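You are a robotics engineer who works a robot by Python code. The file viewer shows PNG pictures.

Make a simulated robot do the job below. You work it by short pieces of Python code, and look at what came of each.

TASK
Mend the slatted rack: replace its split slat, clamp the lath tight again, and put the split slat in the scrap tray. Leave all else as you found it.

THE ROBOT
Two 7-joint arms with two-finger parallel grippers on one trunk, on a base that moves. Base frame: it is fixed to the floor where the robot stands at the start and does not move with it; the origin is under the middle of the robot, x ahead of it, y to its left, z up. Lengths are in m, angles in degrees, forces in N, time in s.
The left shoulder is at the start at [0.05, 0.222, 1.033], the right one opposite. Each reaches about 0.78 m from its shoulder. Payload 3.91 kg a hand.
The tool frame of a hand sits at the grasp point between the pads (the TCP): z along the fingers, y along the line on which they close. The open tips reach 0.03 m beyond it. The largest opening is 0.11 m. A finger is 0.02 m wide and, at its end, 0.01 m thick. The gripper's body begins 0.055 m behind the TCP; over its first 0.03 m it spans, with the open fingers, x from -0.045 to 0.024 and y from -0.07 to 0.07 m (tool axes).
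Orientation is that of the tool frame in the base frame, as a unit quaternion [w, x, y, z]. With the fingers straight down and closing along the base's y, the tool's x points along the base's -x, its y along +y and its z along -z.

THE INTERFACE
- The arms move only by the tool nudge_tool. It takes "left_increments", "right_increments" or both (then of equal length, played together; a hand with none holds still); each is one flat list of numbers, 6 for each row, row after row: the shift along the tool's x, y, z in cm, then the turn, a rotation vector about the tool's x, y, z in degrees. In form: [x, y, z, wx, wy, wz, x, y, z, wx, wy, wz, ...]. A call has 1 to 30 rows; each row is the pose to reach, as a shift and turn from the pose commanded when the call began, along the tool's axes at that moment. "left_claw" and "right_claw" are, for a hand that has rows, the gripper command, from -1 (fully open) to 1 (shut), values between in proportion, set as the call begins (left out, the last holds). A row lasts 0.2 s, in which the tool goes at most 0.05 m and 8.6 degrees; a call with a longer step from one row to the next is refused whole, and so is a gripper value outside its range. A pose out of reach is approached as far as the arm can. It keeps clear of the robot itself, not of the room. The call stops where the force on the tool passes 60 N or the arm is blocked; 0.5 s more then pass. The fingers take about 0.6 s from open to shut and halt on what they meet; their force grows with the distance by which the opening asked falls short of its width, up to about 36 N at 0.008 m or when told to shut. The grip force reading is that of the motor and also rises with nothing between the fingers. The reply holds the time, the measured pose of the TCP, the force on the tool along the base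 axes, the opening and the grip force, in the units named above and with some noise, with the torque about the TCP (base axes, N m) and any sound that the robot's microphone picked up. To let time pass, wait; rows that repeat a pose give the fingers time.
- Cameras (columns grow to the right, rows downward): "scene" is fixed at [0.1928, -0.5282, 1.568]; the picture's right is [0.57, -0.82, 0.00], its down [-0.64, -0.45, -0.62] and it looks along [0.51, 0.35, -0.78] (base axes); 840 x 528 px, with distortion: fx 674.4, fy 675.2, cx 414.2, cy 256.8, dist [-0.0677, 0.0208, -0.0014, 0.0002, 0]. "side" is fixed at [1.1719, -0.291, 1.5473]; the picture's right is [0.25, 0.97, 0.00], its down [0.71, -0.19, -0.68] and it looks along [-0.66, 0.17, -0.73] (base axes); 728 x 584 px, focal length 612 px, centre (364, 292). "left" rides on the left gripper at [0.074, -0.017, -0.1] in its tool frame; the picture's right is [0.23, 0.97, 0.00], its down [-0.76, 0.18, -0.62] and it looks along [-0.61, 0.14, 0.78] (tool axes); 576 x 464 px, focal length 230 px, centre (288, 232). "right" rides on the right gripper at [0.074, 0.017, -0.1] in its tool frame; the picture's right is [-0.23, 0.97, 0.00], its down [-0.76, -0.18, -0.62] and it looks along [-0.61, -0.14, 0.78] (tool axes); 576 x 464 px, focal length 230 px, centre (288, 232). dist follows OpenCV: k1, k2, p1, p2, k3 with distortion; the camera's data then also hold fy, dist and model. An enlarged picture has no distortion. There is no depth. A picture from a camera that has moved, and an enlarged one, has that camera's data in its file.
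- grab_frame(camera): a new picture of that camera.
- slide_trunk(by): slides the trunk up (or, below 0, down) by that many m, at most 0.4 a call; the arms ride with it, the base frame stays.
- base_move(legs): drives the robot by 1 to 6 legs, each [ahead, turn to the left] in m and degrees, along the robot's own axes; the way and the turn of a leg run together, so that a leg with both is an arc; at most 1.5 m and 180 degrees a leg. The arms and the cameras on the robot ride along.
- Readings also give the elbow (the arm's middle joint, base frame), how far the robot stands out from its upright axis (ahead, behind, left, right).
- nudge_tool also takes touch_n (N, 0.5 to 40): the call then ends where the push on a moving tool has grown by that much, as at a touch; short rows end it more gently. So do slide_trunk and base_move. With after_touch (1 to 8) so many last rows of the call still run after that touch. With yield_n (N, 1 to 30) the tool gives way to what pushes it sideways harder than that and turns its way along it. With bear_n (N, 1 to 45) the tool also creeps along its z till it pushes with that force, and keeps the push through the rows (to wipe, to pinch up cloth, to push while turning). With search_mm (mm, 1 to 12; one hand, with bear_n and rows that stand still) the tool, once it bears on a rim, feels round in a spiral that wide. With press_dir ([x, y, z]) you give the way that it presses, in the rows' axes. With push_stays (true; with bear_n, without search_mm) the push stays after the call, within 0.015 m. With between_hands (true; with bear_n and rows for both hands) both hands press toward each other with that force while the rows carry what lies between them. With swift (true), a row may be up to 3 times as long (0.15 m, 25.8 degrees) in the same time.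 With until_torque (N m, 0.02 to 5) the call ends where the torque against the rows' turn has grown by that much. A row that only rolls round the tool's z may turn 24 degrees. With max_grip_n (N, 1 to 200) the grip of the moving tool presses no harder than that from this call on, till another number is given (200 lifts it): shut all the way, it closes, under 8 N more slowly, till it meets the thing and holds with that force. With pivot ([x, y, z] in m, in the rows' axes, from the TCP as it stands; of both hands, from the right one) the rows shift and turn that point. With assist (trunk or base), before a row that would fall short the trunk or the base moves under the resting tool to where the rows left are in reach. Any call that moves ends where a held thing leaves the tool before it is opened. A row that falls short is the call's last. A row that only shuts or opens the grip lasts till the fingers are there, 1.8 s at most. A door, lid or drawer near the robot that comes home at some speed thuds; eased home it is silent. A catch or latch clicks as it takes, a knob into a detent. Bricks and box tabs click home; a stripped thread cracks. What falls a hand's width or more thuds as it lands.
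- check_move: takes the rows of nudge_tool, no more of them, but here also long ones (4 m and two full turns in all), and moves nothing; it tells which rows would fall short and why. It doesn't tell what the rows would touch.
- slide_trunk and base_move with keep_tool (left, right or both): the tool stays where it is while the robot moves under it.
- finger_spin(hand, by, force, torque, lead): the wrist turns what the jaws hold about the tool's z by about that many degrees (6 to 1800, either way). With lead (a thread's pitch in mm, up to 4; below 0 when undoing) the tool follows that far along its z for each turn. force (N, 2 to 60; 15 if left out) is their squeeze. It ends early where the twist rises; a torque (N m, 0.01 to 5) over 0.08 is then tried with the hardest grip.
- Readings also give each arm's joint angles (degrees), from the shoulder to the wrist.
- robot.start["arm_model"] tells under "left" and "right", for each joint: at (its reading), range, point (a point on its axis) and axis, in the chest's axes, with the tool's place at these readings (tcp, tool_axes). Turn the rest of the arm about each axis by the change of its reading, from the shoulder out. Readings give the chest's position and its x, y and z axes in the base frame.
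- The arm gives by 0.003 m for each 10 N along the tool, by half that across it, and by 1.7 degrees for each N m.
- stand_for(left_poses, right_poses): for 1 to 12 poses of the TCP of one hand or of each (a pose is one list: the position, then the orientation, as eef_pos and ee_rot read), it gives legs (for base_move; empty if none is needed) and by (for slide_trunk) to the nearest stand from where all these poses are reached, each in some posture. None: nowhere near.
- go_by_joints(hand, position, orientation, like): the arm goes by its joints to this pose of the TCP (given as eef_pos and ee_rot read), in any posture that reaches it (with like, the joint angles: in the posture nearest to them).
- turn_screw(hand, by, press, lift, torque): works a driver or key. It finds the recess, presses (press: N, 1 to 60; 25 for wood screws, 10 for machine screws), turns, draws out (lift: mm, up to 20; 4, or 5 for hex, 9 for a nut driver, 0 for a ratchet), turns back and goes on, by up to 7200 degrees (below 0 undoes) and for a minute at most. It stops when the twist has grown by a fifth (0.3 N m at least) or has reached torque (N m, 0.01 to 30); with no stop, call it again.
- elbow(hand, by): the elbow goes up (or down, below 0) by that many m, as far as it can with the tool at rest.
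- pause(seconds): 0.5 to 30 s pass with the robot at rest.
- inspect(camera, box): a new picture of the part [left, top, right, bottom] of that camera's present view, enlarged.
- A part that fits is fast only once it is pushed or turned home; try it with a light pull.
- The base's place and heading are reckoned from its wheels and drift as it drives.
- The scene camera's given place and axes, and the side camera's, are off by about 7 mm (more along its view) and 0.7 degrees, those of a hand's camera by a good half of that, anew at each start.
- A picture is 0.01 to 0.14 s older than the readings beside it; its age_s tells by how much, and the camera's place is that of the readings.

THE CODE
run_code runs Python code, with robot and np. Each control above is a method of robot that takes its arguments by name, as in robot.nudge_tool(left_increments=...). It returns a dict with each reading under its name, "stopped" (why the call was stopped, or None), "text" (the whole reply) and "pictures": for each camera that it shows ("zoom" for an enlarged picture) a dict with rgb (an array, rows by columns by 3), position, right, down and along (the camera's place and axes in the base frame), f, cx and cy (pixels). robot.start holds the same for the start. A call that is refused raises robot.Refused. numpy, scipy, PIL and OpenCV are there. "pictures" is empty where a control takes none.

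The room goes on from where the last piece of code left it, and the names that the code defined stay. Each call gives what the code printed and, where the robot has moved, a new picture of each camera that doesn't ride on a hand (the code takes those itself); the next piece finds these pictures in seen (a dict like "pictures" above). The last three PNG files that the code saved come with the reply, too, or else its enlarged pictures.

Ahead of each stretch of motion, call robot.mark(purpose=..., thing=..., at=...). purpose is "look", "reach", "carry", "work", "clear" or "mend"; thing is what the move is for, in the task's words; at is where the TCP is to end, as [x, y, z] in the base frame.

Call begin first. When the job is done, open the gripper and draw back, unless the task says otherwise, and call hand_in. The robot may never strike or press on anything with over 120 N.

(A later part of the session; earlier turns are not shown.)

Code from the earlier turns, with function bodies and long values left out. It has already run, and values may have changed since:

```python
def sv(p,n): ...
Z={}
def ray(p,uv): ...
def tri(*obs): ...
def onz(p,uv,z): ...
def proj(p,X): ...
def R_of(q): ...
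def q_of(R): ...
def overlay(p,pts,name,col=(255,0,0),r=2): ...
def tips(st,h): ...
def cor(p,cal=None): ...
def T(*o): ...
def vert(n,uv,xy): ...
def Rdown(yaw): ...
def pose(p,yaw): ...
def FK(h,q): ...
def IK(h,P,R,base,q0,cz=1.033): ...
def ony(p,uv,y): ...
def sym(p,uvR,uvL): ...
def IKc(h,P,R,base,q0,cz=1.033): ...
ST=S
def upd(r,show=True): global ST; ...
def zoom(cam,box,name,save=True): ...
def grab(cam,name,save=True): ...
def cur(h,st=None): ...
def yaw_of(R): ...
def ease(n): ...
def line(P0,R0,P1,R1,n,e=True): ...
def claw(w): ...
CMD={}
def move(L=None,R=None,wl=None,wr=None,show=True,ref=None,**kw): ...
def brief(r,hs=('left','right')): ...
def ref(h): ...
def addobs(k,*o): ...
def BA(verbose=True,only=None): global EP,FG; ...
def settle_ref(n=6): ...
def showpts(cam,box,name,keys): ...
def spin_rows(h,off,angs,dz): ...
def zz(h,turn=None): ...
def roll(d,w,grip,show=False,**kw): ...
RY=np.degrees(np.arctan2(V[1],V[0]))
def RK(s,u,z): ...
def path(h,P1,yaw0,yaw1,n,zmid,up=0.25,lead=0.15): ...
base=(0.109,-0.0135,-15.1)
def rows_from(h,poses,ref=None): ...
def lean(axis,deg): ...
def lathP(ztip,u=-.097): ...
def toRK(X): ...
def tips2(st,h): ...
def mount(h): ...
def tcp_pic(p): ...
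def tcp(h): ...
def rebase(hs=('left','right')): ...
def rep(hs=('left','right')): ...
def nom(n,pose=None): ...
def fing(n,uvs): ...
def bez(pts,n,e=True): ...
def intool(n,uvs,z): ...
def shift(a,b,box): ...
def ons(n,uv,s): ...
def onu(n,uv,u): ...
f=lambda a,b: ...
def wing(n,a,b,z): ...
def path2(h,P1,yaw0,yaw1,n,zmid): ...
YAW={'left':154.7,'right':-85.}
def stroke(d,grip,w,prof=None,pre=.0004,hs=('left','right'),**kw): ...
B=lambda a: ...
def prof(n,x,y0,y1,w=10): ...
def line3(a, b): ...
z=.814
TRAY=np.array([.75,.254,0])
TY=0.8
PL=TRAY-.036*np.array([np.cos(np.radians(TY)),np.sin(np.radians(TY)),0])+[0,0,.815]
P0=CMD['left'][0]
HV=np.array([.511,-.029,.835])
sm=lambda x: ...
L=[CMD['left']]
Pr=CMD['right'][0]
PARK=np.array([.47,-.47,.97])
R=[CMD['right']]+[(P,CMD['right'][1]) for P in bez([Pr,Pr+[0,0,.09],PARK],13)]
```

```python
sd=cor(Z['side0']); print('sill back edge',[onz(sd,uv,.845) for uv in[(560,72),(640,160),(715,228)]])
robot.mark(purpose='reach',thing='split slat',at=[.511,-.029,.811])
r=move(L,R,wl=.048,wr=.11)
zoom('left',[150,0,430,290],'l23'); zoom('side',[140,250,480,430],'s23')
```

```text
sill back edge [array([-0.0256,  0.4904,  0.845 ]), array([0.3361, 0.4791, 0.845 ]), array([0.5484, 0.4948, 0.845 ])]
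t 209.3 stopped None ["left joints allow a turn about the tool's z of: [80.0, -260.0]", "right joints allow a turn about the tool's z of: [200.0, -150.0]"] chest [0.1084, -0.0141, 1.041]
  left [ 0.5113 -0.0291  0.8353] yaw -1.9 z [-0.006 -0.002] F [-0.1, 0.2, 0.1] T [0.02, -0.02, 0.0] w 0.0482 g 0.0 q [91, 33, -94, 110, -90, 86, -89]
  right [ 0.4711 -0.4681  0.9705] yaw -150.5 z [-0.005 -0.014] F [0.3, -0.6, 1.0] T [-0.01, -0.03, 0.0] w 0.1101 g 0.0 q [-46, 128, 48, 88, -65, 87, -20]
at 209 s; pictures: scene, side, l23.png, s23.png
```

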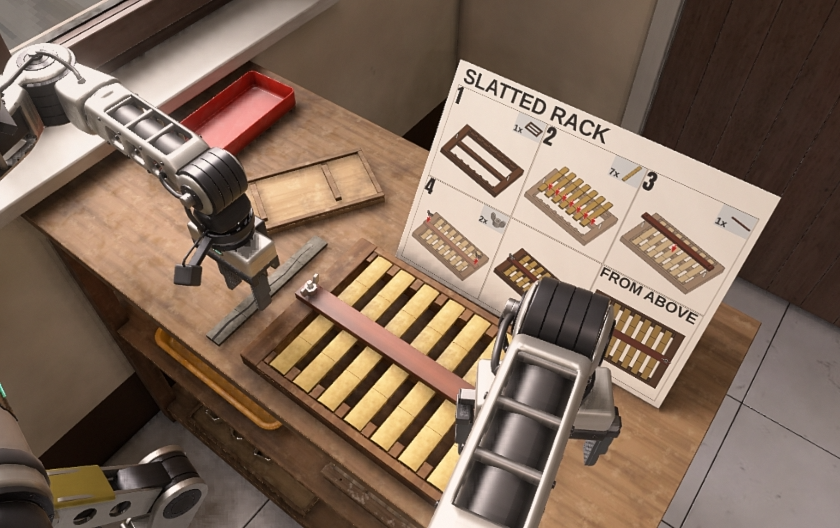

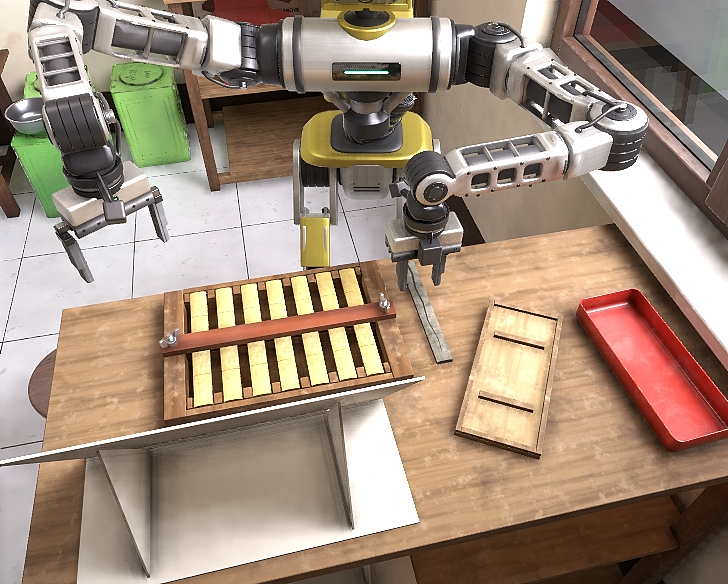

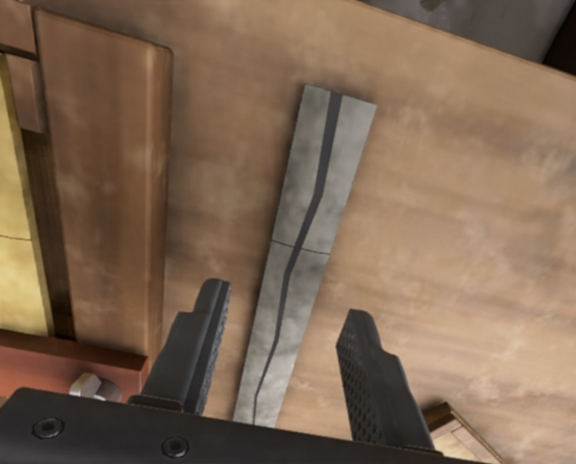

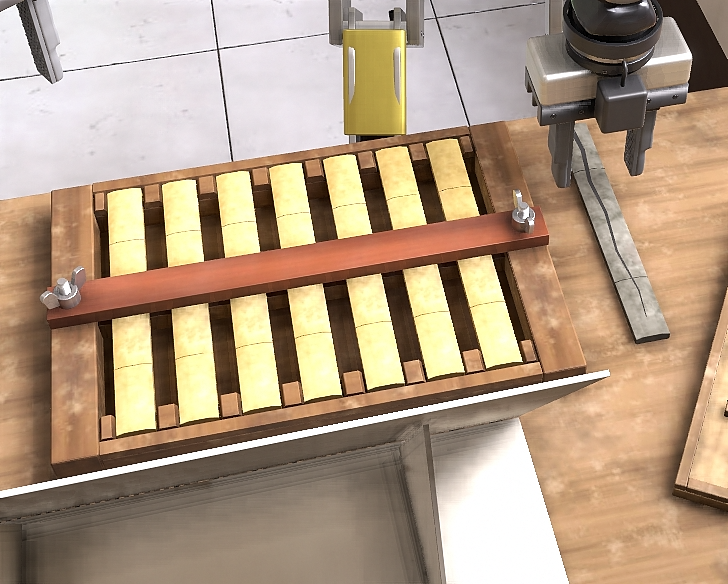

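```python
A=intool('l23',[(305,85),(377,104),(271,241),(330,254),(233,421),(275,428)],.0487); print(A.round(4))
P,R=CMD['left']; Tg=P+R@np.array([A[:2,0].mean()-.0763,A[2:4,1].mean()+.0003,0]); Tg[2]=.8112
r=move(line(P,R,Tg,R,4),None,wl=.04)
r=move([CMD['left']],None,wl=.019)
assert .023<r['left_gripper_width']<.027
PL=np.array([.714,.247,.815]); P0=CMD['left'][0]
ps=bez([P0,P0+[0,0,.10],[.66,.2,.90],PL+[0,0,.09],PL+[0,0,.045]],14)
L=[(P,Rdown(RY+(TY-RY)*k/13)) for k,P in enumerate(ps)]
print(np.array(ps).round(3))
robot.mark(purpose='carry',thing='split slat to the scrap tray',at=[float(x) for x in PL])
r=move(L,None); print(r['left_elbow'])
zoom('left',[130,0,450,290],'l24'); zoom('side',[560,250,728,460],'s24')
```

```text
[[ 0.0758 -0.012   0.0487]
 [ 0.0765  0.013   0.0487]
 [ 0.0231 -0.0122  0.0487]
 [ 0.0235  0.0134  0.0487]
 [-0.0874 -0.0119  0.0487]
 [-0.0874  0.0138  0.0487]]
t 210.7 stopped None ["left joints allow a turn about the tool's z of: [80.0, -260.0]"] chest [0.1088, -0.0132, 1.0374]
  left [ 0.5111 -0.0291  0.8117] yaw -1.9 z [-0.006 -0.002] F [-0.1, -0.8, 0.1] T [-0.01, 0.02, -0.01] w 0.0402 g 0.0 q [90, 33, -97, 110, -92, 83, -89]
t 211.8 stopped None ["left joints allow a turn about the tool's z of: [80.0, -260.0]"] chest [0.1087, -0.0132, 1.0374]
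  left [ 0.5111 -0.0291  0.8116] yaw -1.9 z [-0.006 -0.002] F [0.3, -0.2, -0.6] T [0.01, 0.0, -0.01] w 0.0247 g 21.4 q [90, 33, -97, 110, -92, 83, -89]
[[ 0.512 -0.027  0.822]
 [ 0.516 -0.02   0.839]
 [ 0.527 -0.004  0.856]
 [ 0.542  0.018  0.87 ]
 [ 0.561  0.045  0.88 ]
 [ 0.581  0.075  0.888]
 [ 0.603  0.106  0.893]
 [ 0.625  0.137  0.896]
 [ 0.648  0.166  0.896]
 [ 0.668  0.194  0.895]
 [ 0.687  0.217  0.891]
 [ 0.703  0.236  0.884]
 [ 0.712  0.246  0.871]
 [ 0.714  0.247  0.86 ]]
t 215.1 stopped None ["left joints allow a turn about the tool's z of: [20.0, -320.0]"] chest [0.1085, -0.0136, 1.0392]
  left [0.712  0.2483 0.8596] yaw 1.4 z [-0.004  0.002] F [-0.9, 0.1, -0.4] T [-0.01, -0.02, 0.0] w 0.0247 g 21.5 q [94, 57, -94, 71, -88, 90, -149]
[0.4513, 0.373, 1.0509]
at 215 s; pictures: scene, side, l24.png, s24.png
```

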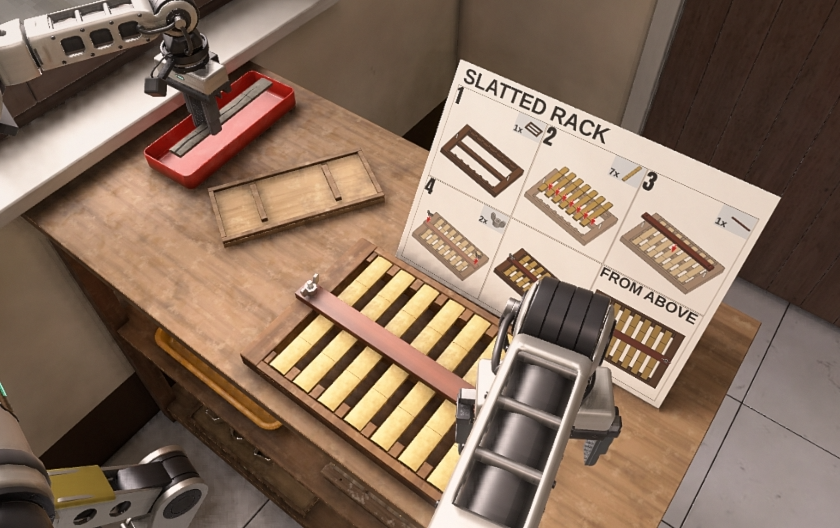

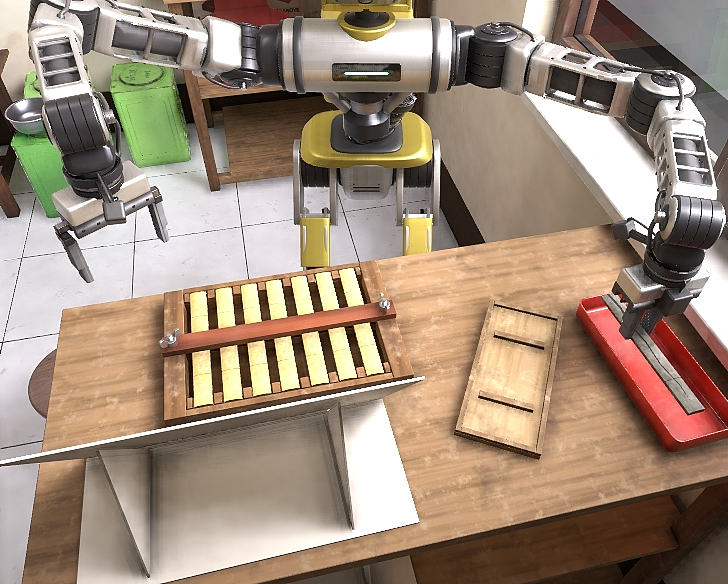

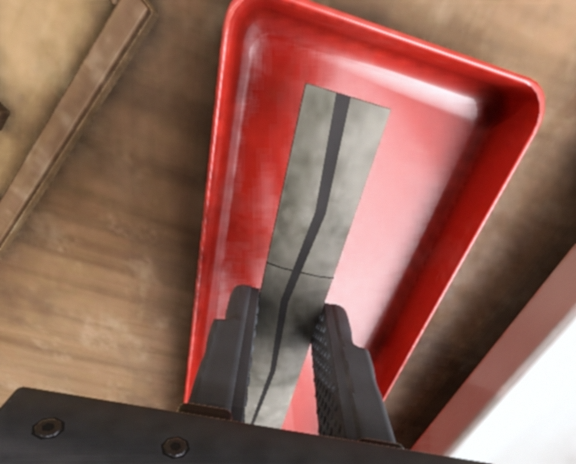

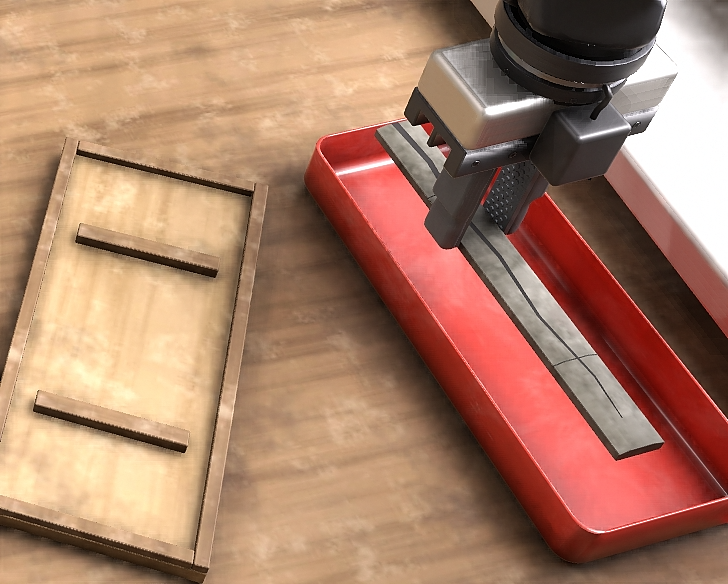

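```python
R=CMD['left'][1]
r=move([(np.array([.715,.249,z]),R) for z in(.848,.835,.824,.818,.815,.812,.809)],None,touch_n=2.5)
zoom('side',[560,250,728,460],'s25')
```

```text
t 217.8 stopped stopped in row 7 (left hand): the force on the tool changed by as much as was asked; the commanded pose now lies on the row's line, as far along as the tool got ["left joints allow a turn about the tool's z of: [20.0, -320.0]", "stopped in row 7 (left hand): the force on the tool changed by as much as was asked; the commanded pose now lies on the row's line, as far along as the tool got"] chest [0.1085, -0.0137, 1.0391]
  left [0.7116 0.249  0.8157] yaw 1.4 z [-0.004  0.002] F [0.5, 0.2, 0.2] T [0.0, -0.01, 0.01] w 0.0247 g 21.5 q [88, 57, -94, 70, -89, 85, -150]
at 218 s; pictures: scene, side, s25.png
```

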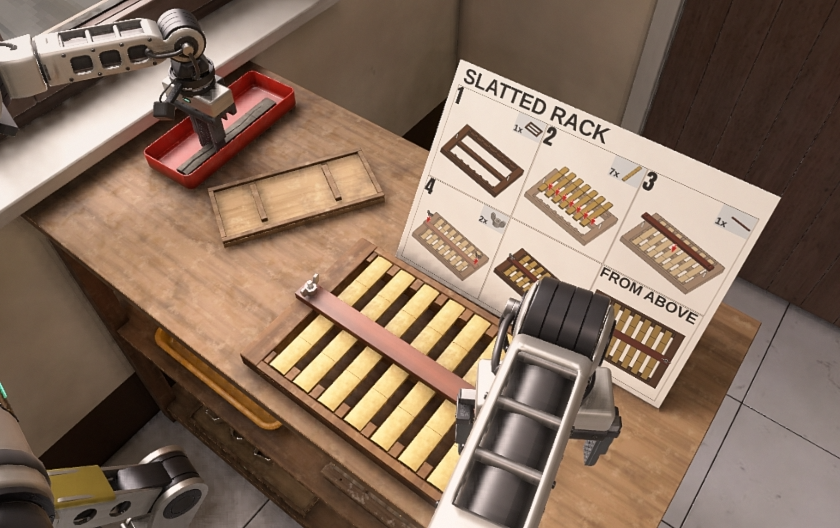

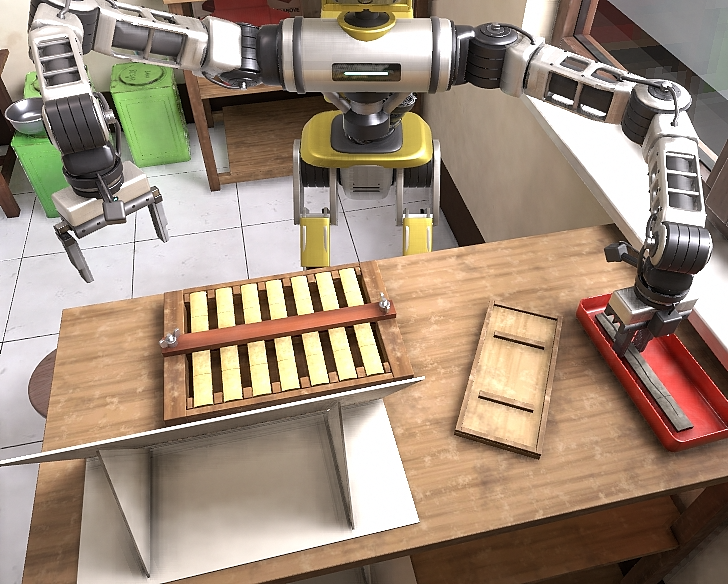

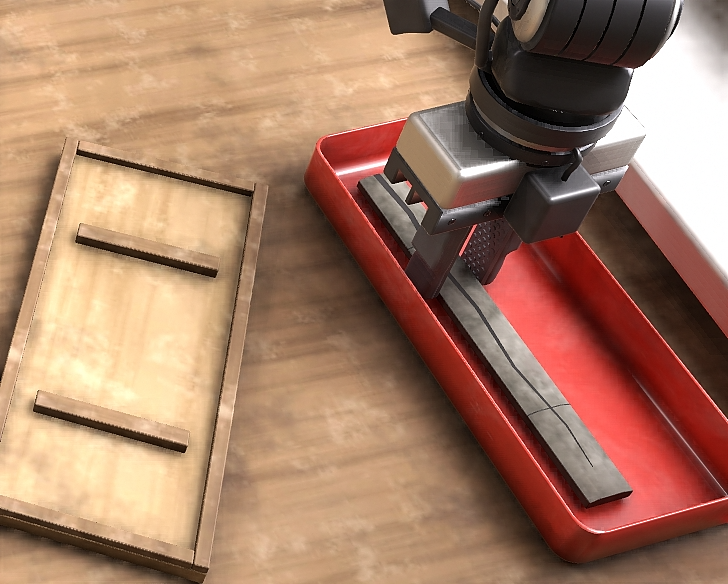

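```python
CMD['left']=cur('left'); P0,R=CMD['left']; END=np.array([.56,.12,.98])
robot.mark(purpose='clear',thing='split slat in the scrap tray',at=[float(x) for x in END])
r=move([(P0,R)]+[(P0+[0,0,z],R) for z in(.012,.035,.06)],None,wl=.04)
P1=CMD['left'][0]
r=move([(P,R) for P in bez([P1,P1+[-.02,-.02,.07],END],8)],None,wl=.11)
zoom('side',[140,250,440,440],'e1'); zoom('side',[430,260,728,480],'e2'); zoom('scene',[230,225,500,470],'e3')
```

```text
t 219.5 stopped None ["left joints allow a turn about the tool's z of: [20.0, -320.0]"] chest [0.1085, -0.0137, 1.0392]
  left [0.7116 0.2486 0.8762] yaw 1.4 z [-0.004  0.002] F [-0.1, -0.8, -0.5] T [0.01, 0.01, 0.02] w 0.0401 g 0.0 q [94, 57, -92, 71, -88, 92, -150]
t 222.2 stopped None ["left joints allow a turn about the tool's z of: [60.0, -280.0]"] chest [0.1094, -0.0135, 1.0415]
  left [0.562  0.1207 0.9802] yaw 1.4 z [-0.004  0.002] F [0.0, 0.4, 0.5] T [-0.02, -0.01, 0.0] w 0.1099 g 0.0 q [106, 57, -85, 108, -76, 105, -110]
at 222 s; pictures: scene, side, e1.png, e2.png, e3.png
```

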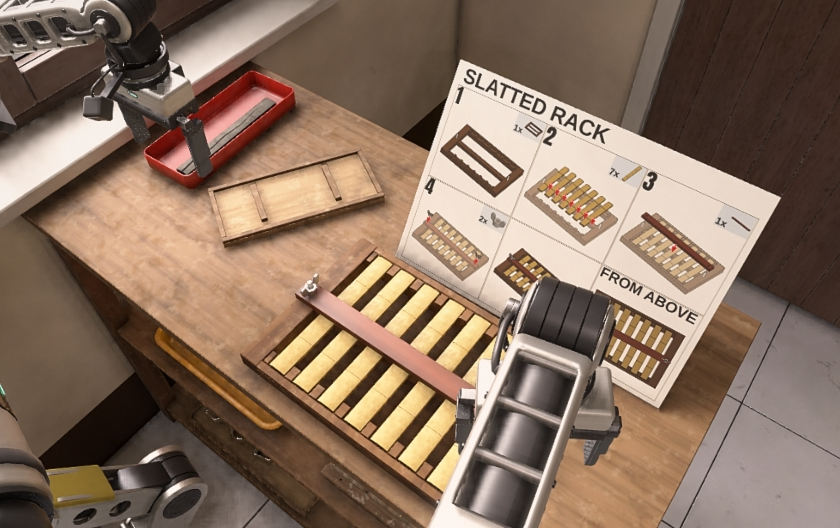

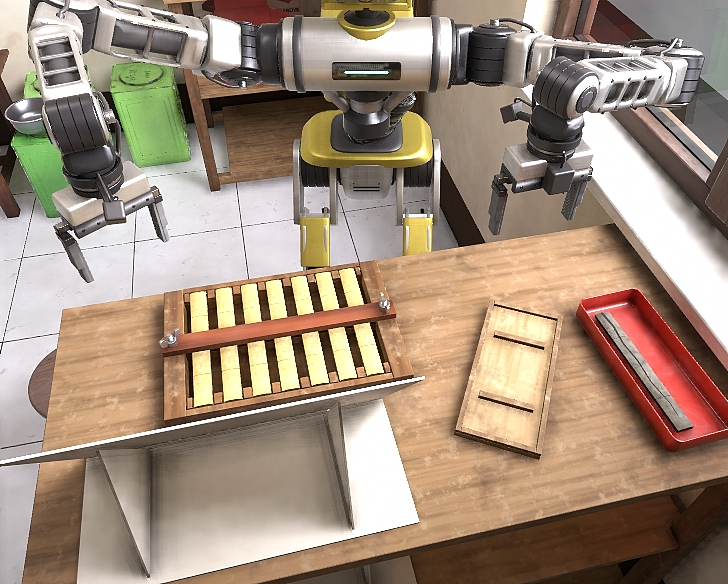

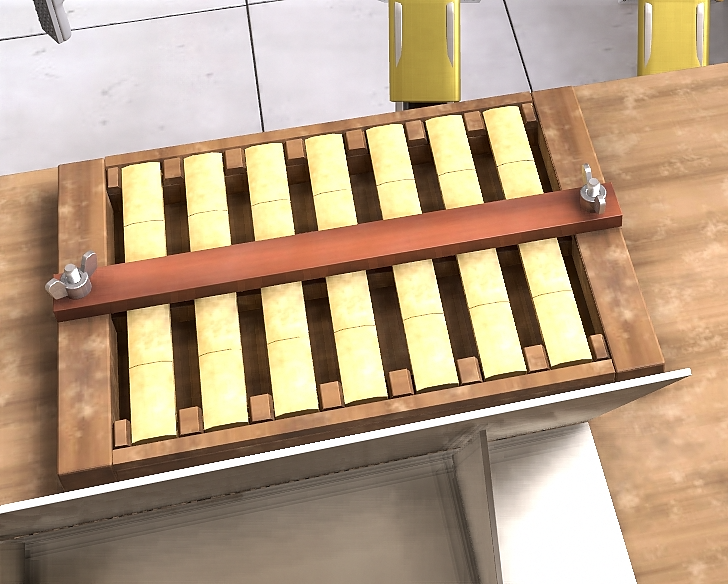

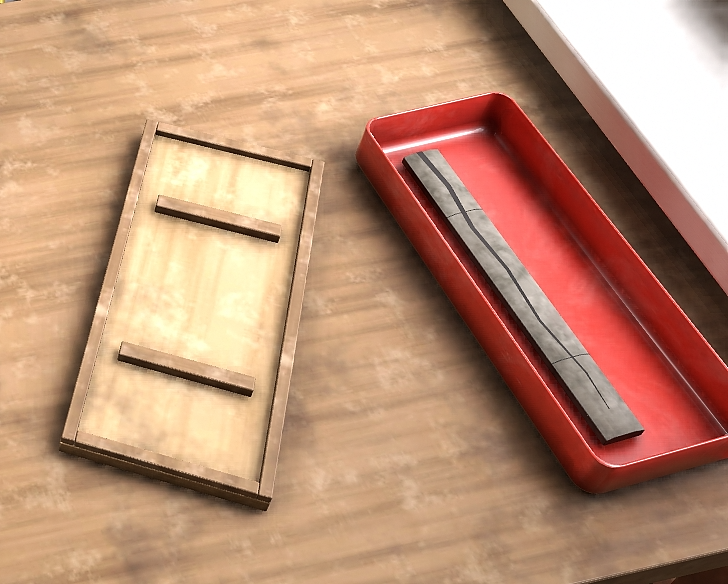

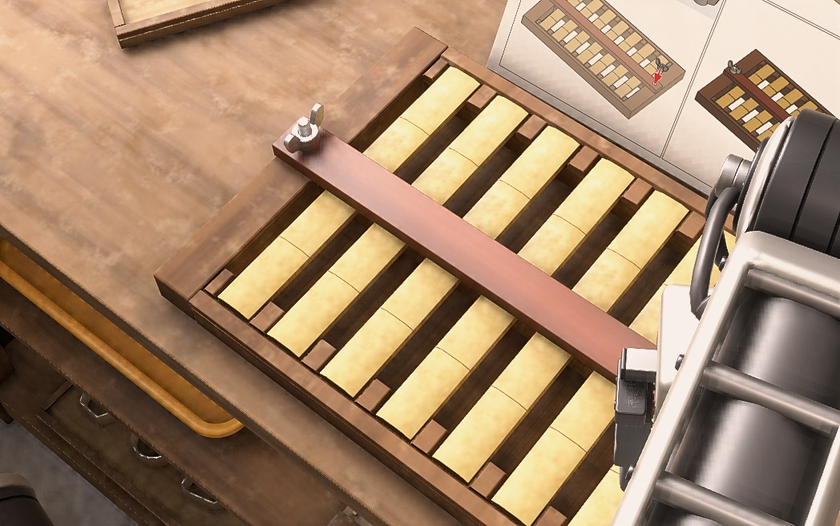

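```python
zoom('side',[140,310,210,370],'fR'); zoom('side',[350,275,420,335],'fL'); zoom('scene',[260,255,360,325],'fcL',False)
print('lath L',shift('sL','fL',(430,340,500,430)),'lath R',shift('sR','fR',(210,390,290,470)),'px at 7 px/mm')
print('stud L',shift('sL','fL',(340,218,382,255)),'stud R',shift('sR','fR',(283,224,328,262)))
print(robot.start['left_elbow'],ST['left_elbow'],ST['left_ft_force'],ST['right_ft_force'])
```

```text
lath L (np.int64(2), np.int64(-1), 0.97) lath R (np.int64(3), np.int64(-2), 0.96) px at 7 px/mm
stud L (np.int64(-1), np.int64(3), 0.9) stud R (np.int64(-2), np.int64(0), 0.9)
[0.3349, 0.2434, 1.1257] [0.4435, 0.3727, 1.0887] [0.0, 0.4, 0.5] [0.3, 0.5, -0.3]
at 222 s; pictures: fR.png, fL.png
```

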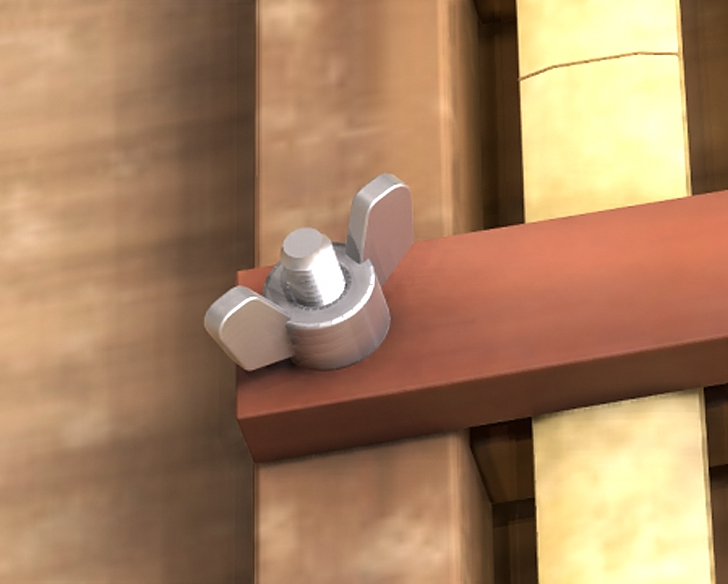

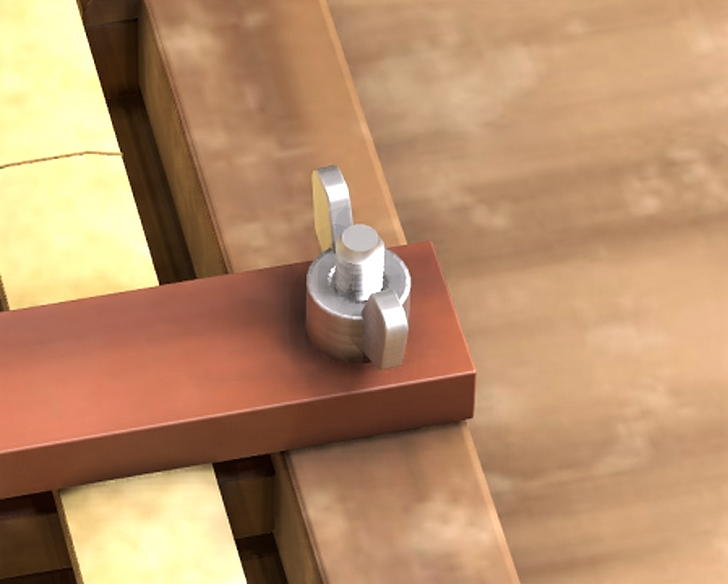

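Request:
hand_in()

```text
Handed in.
```

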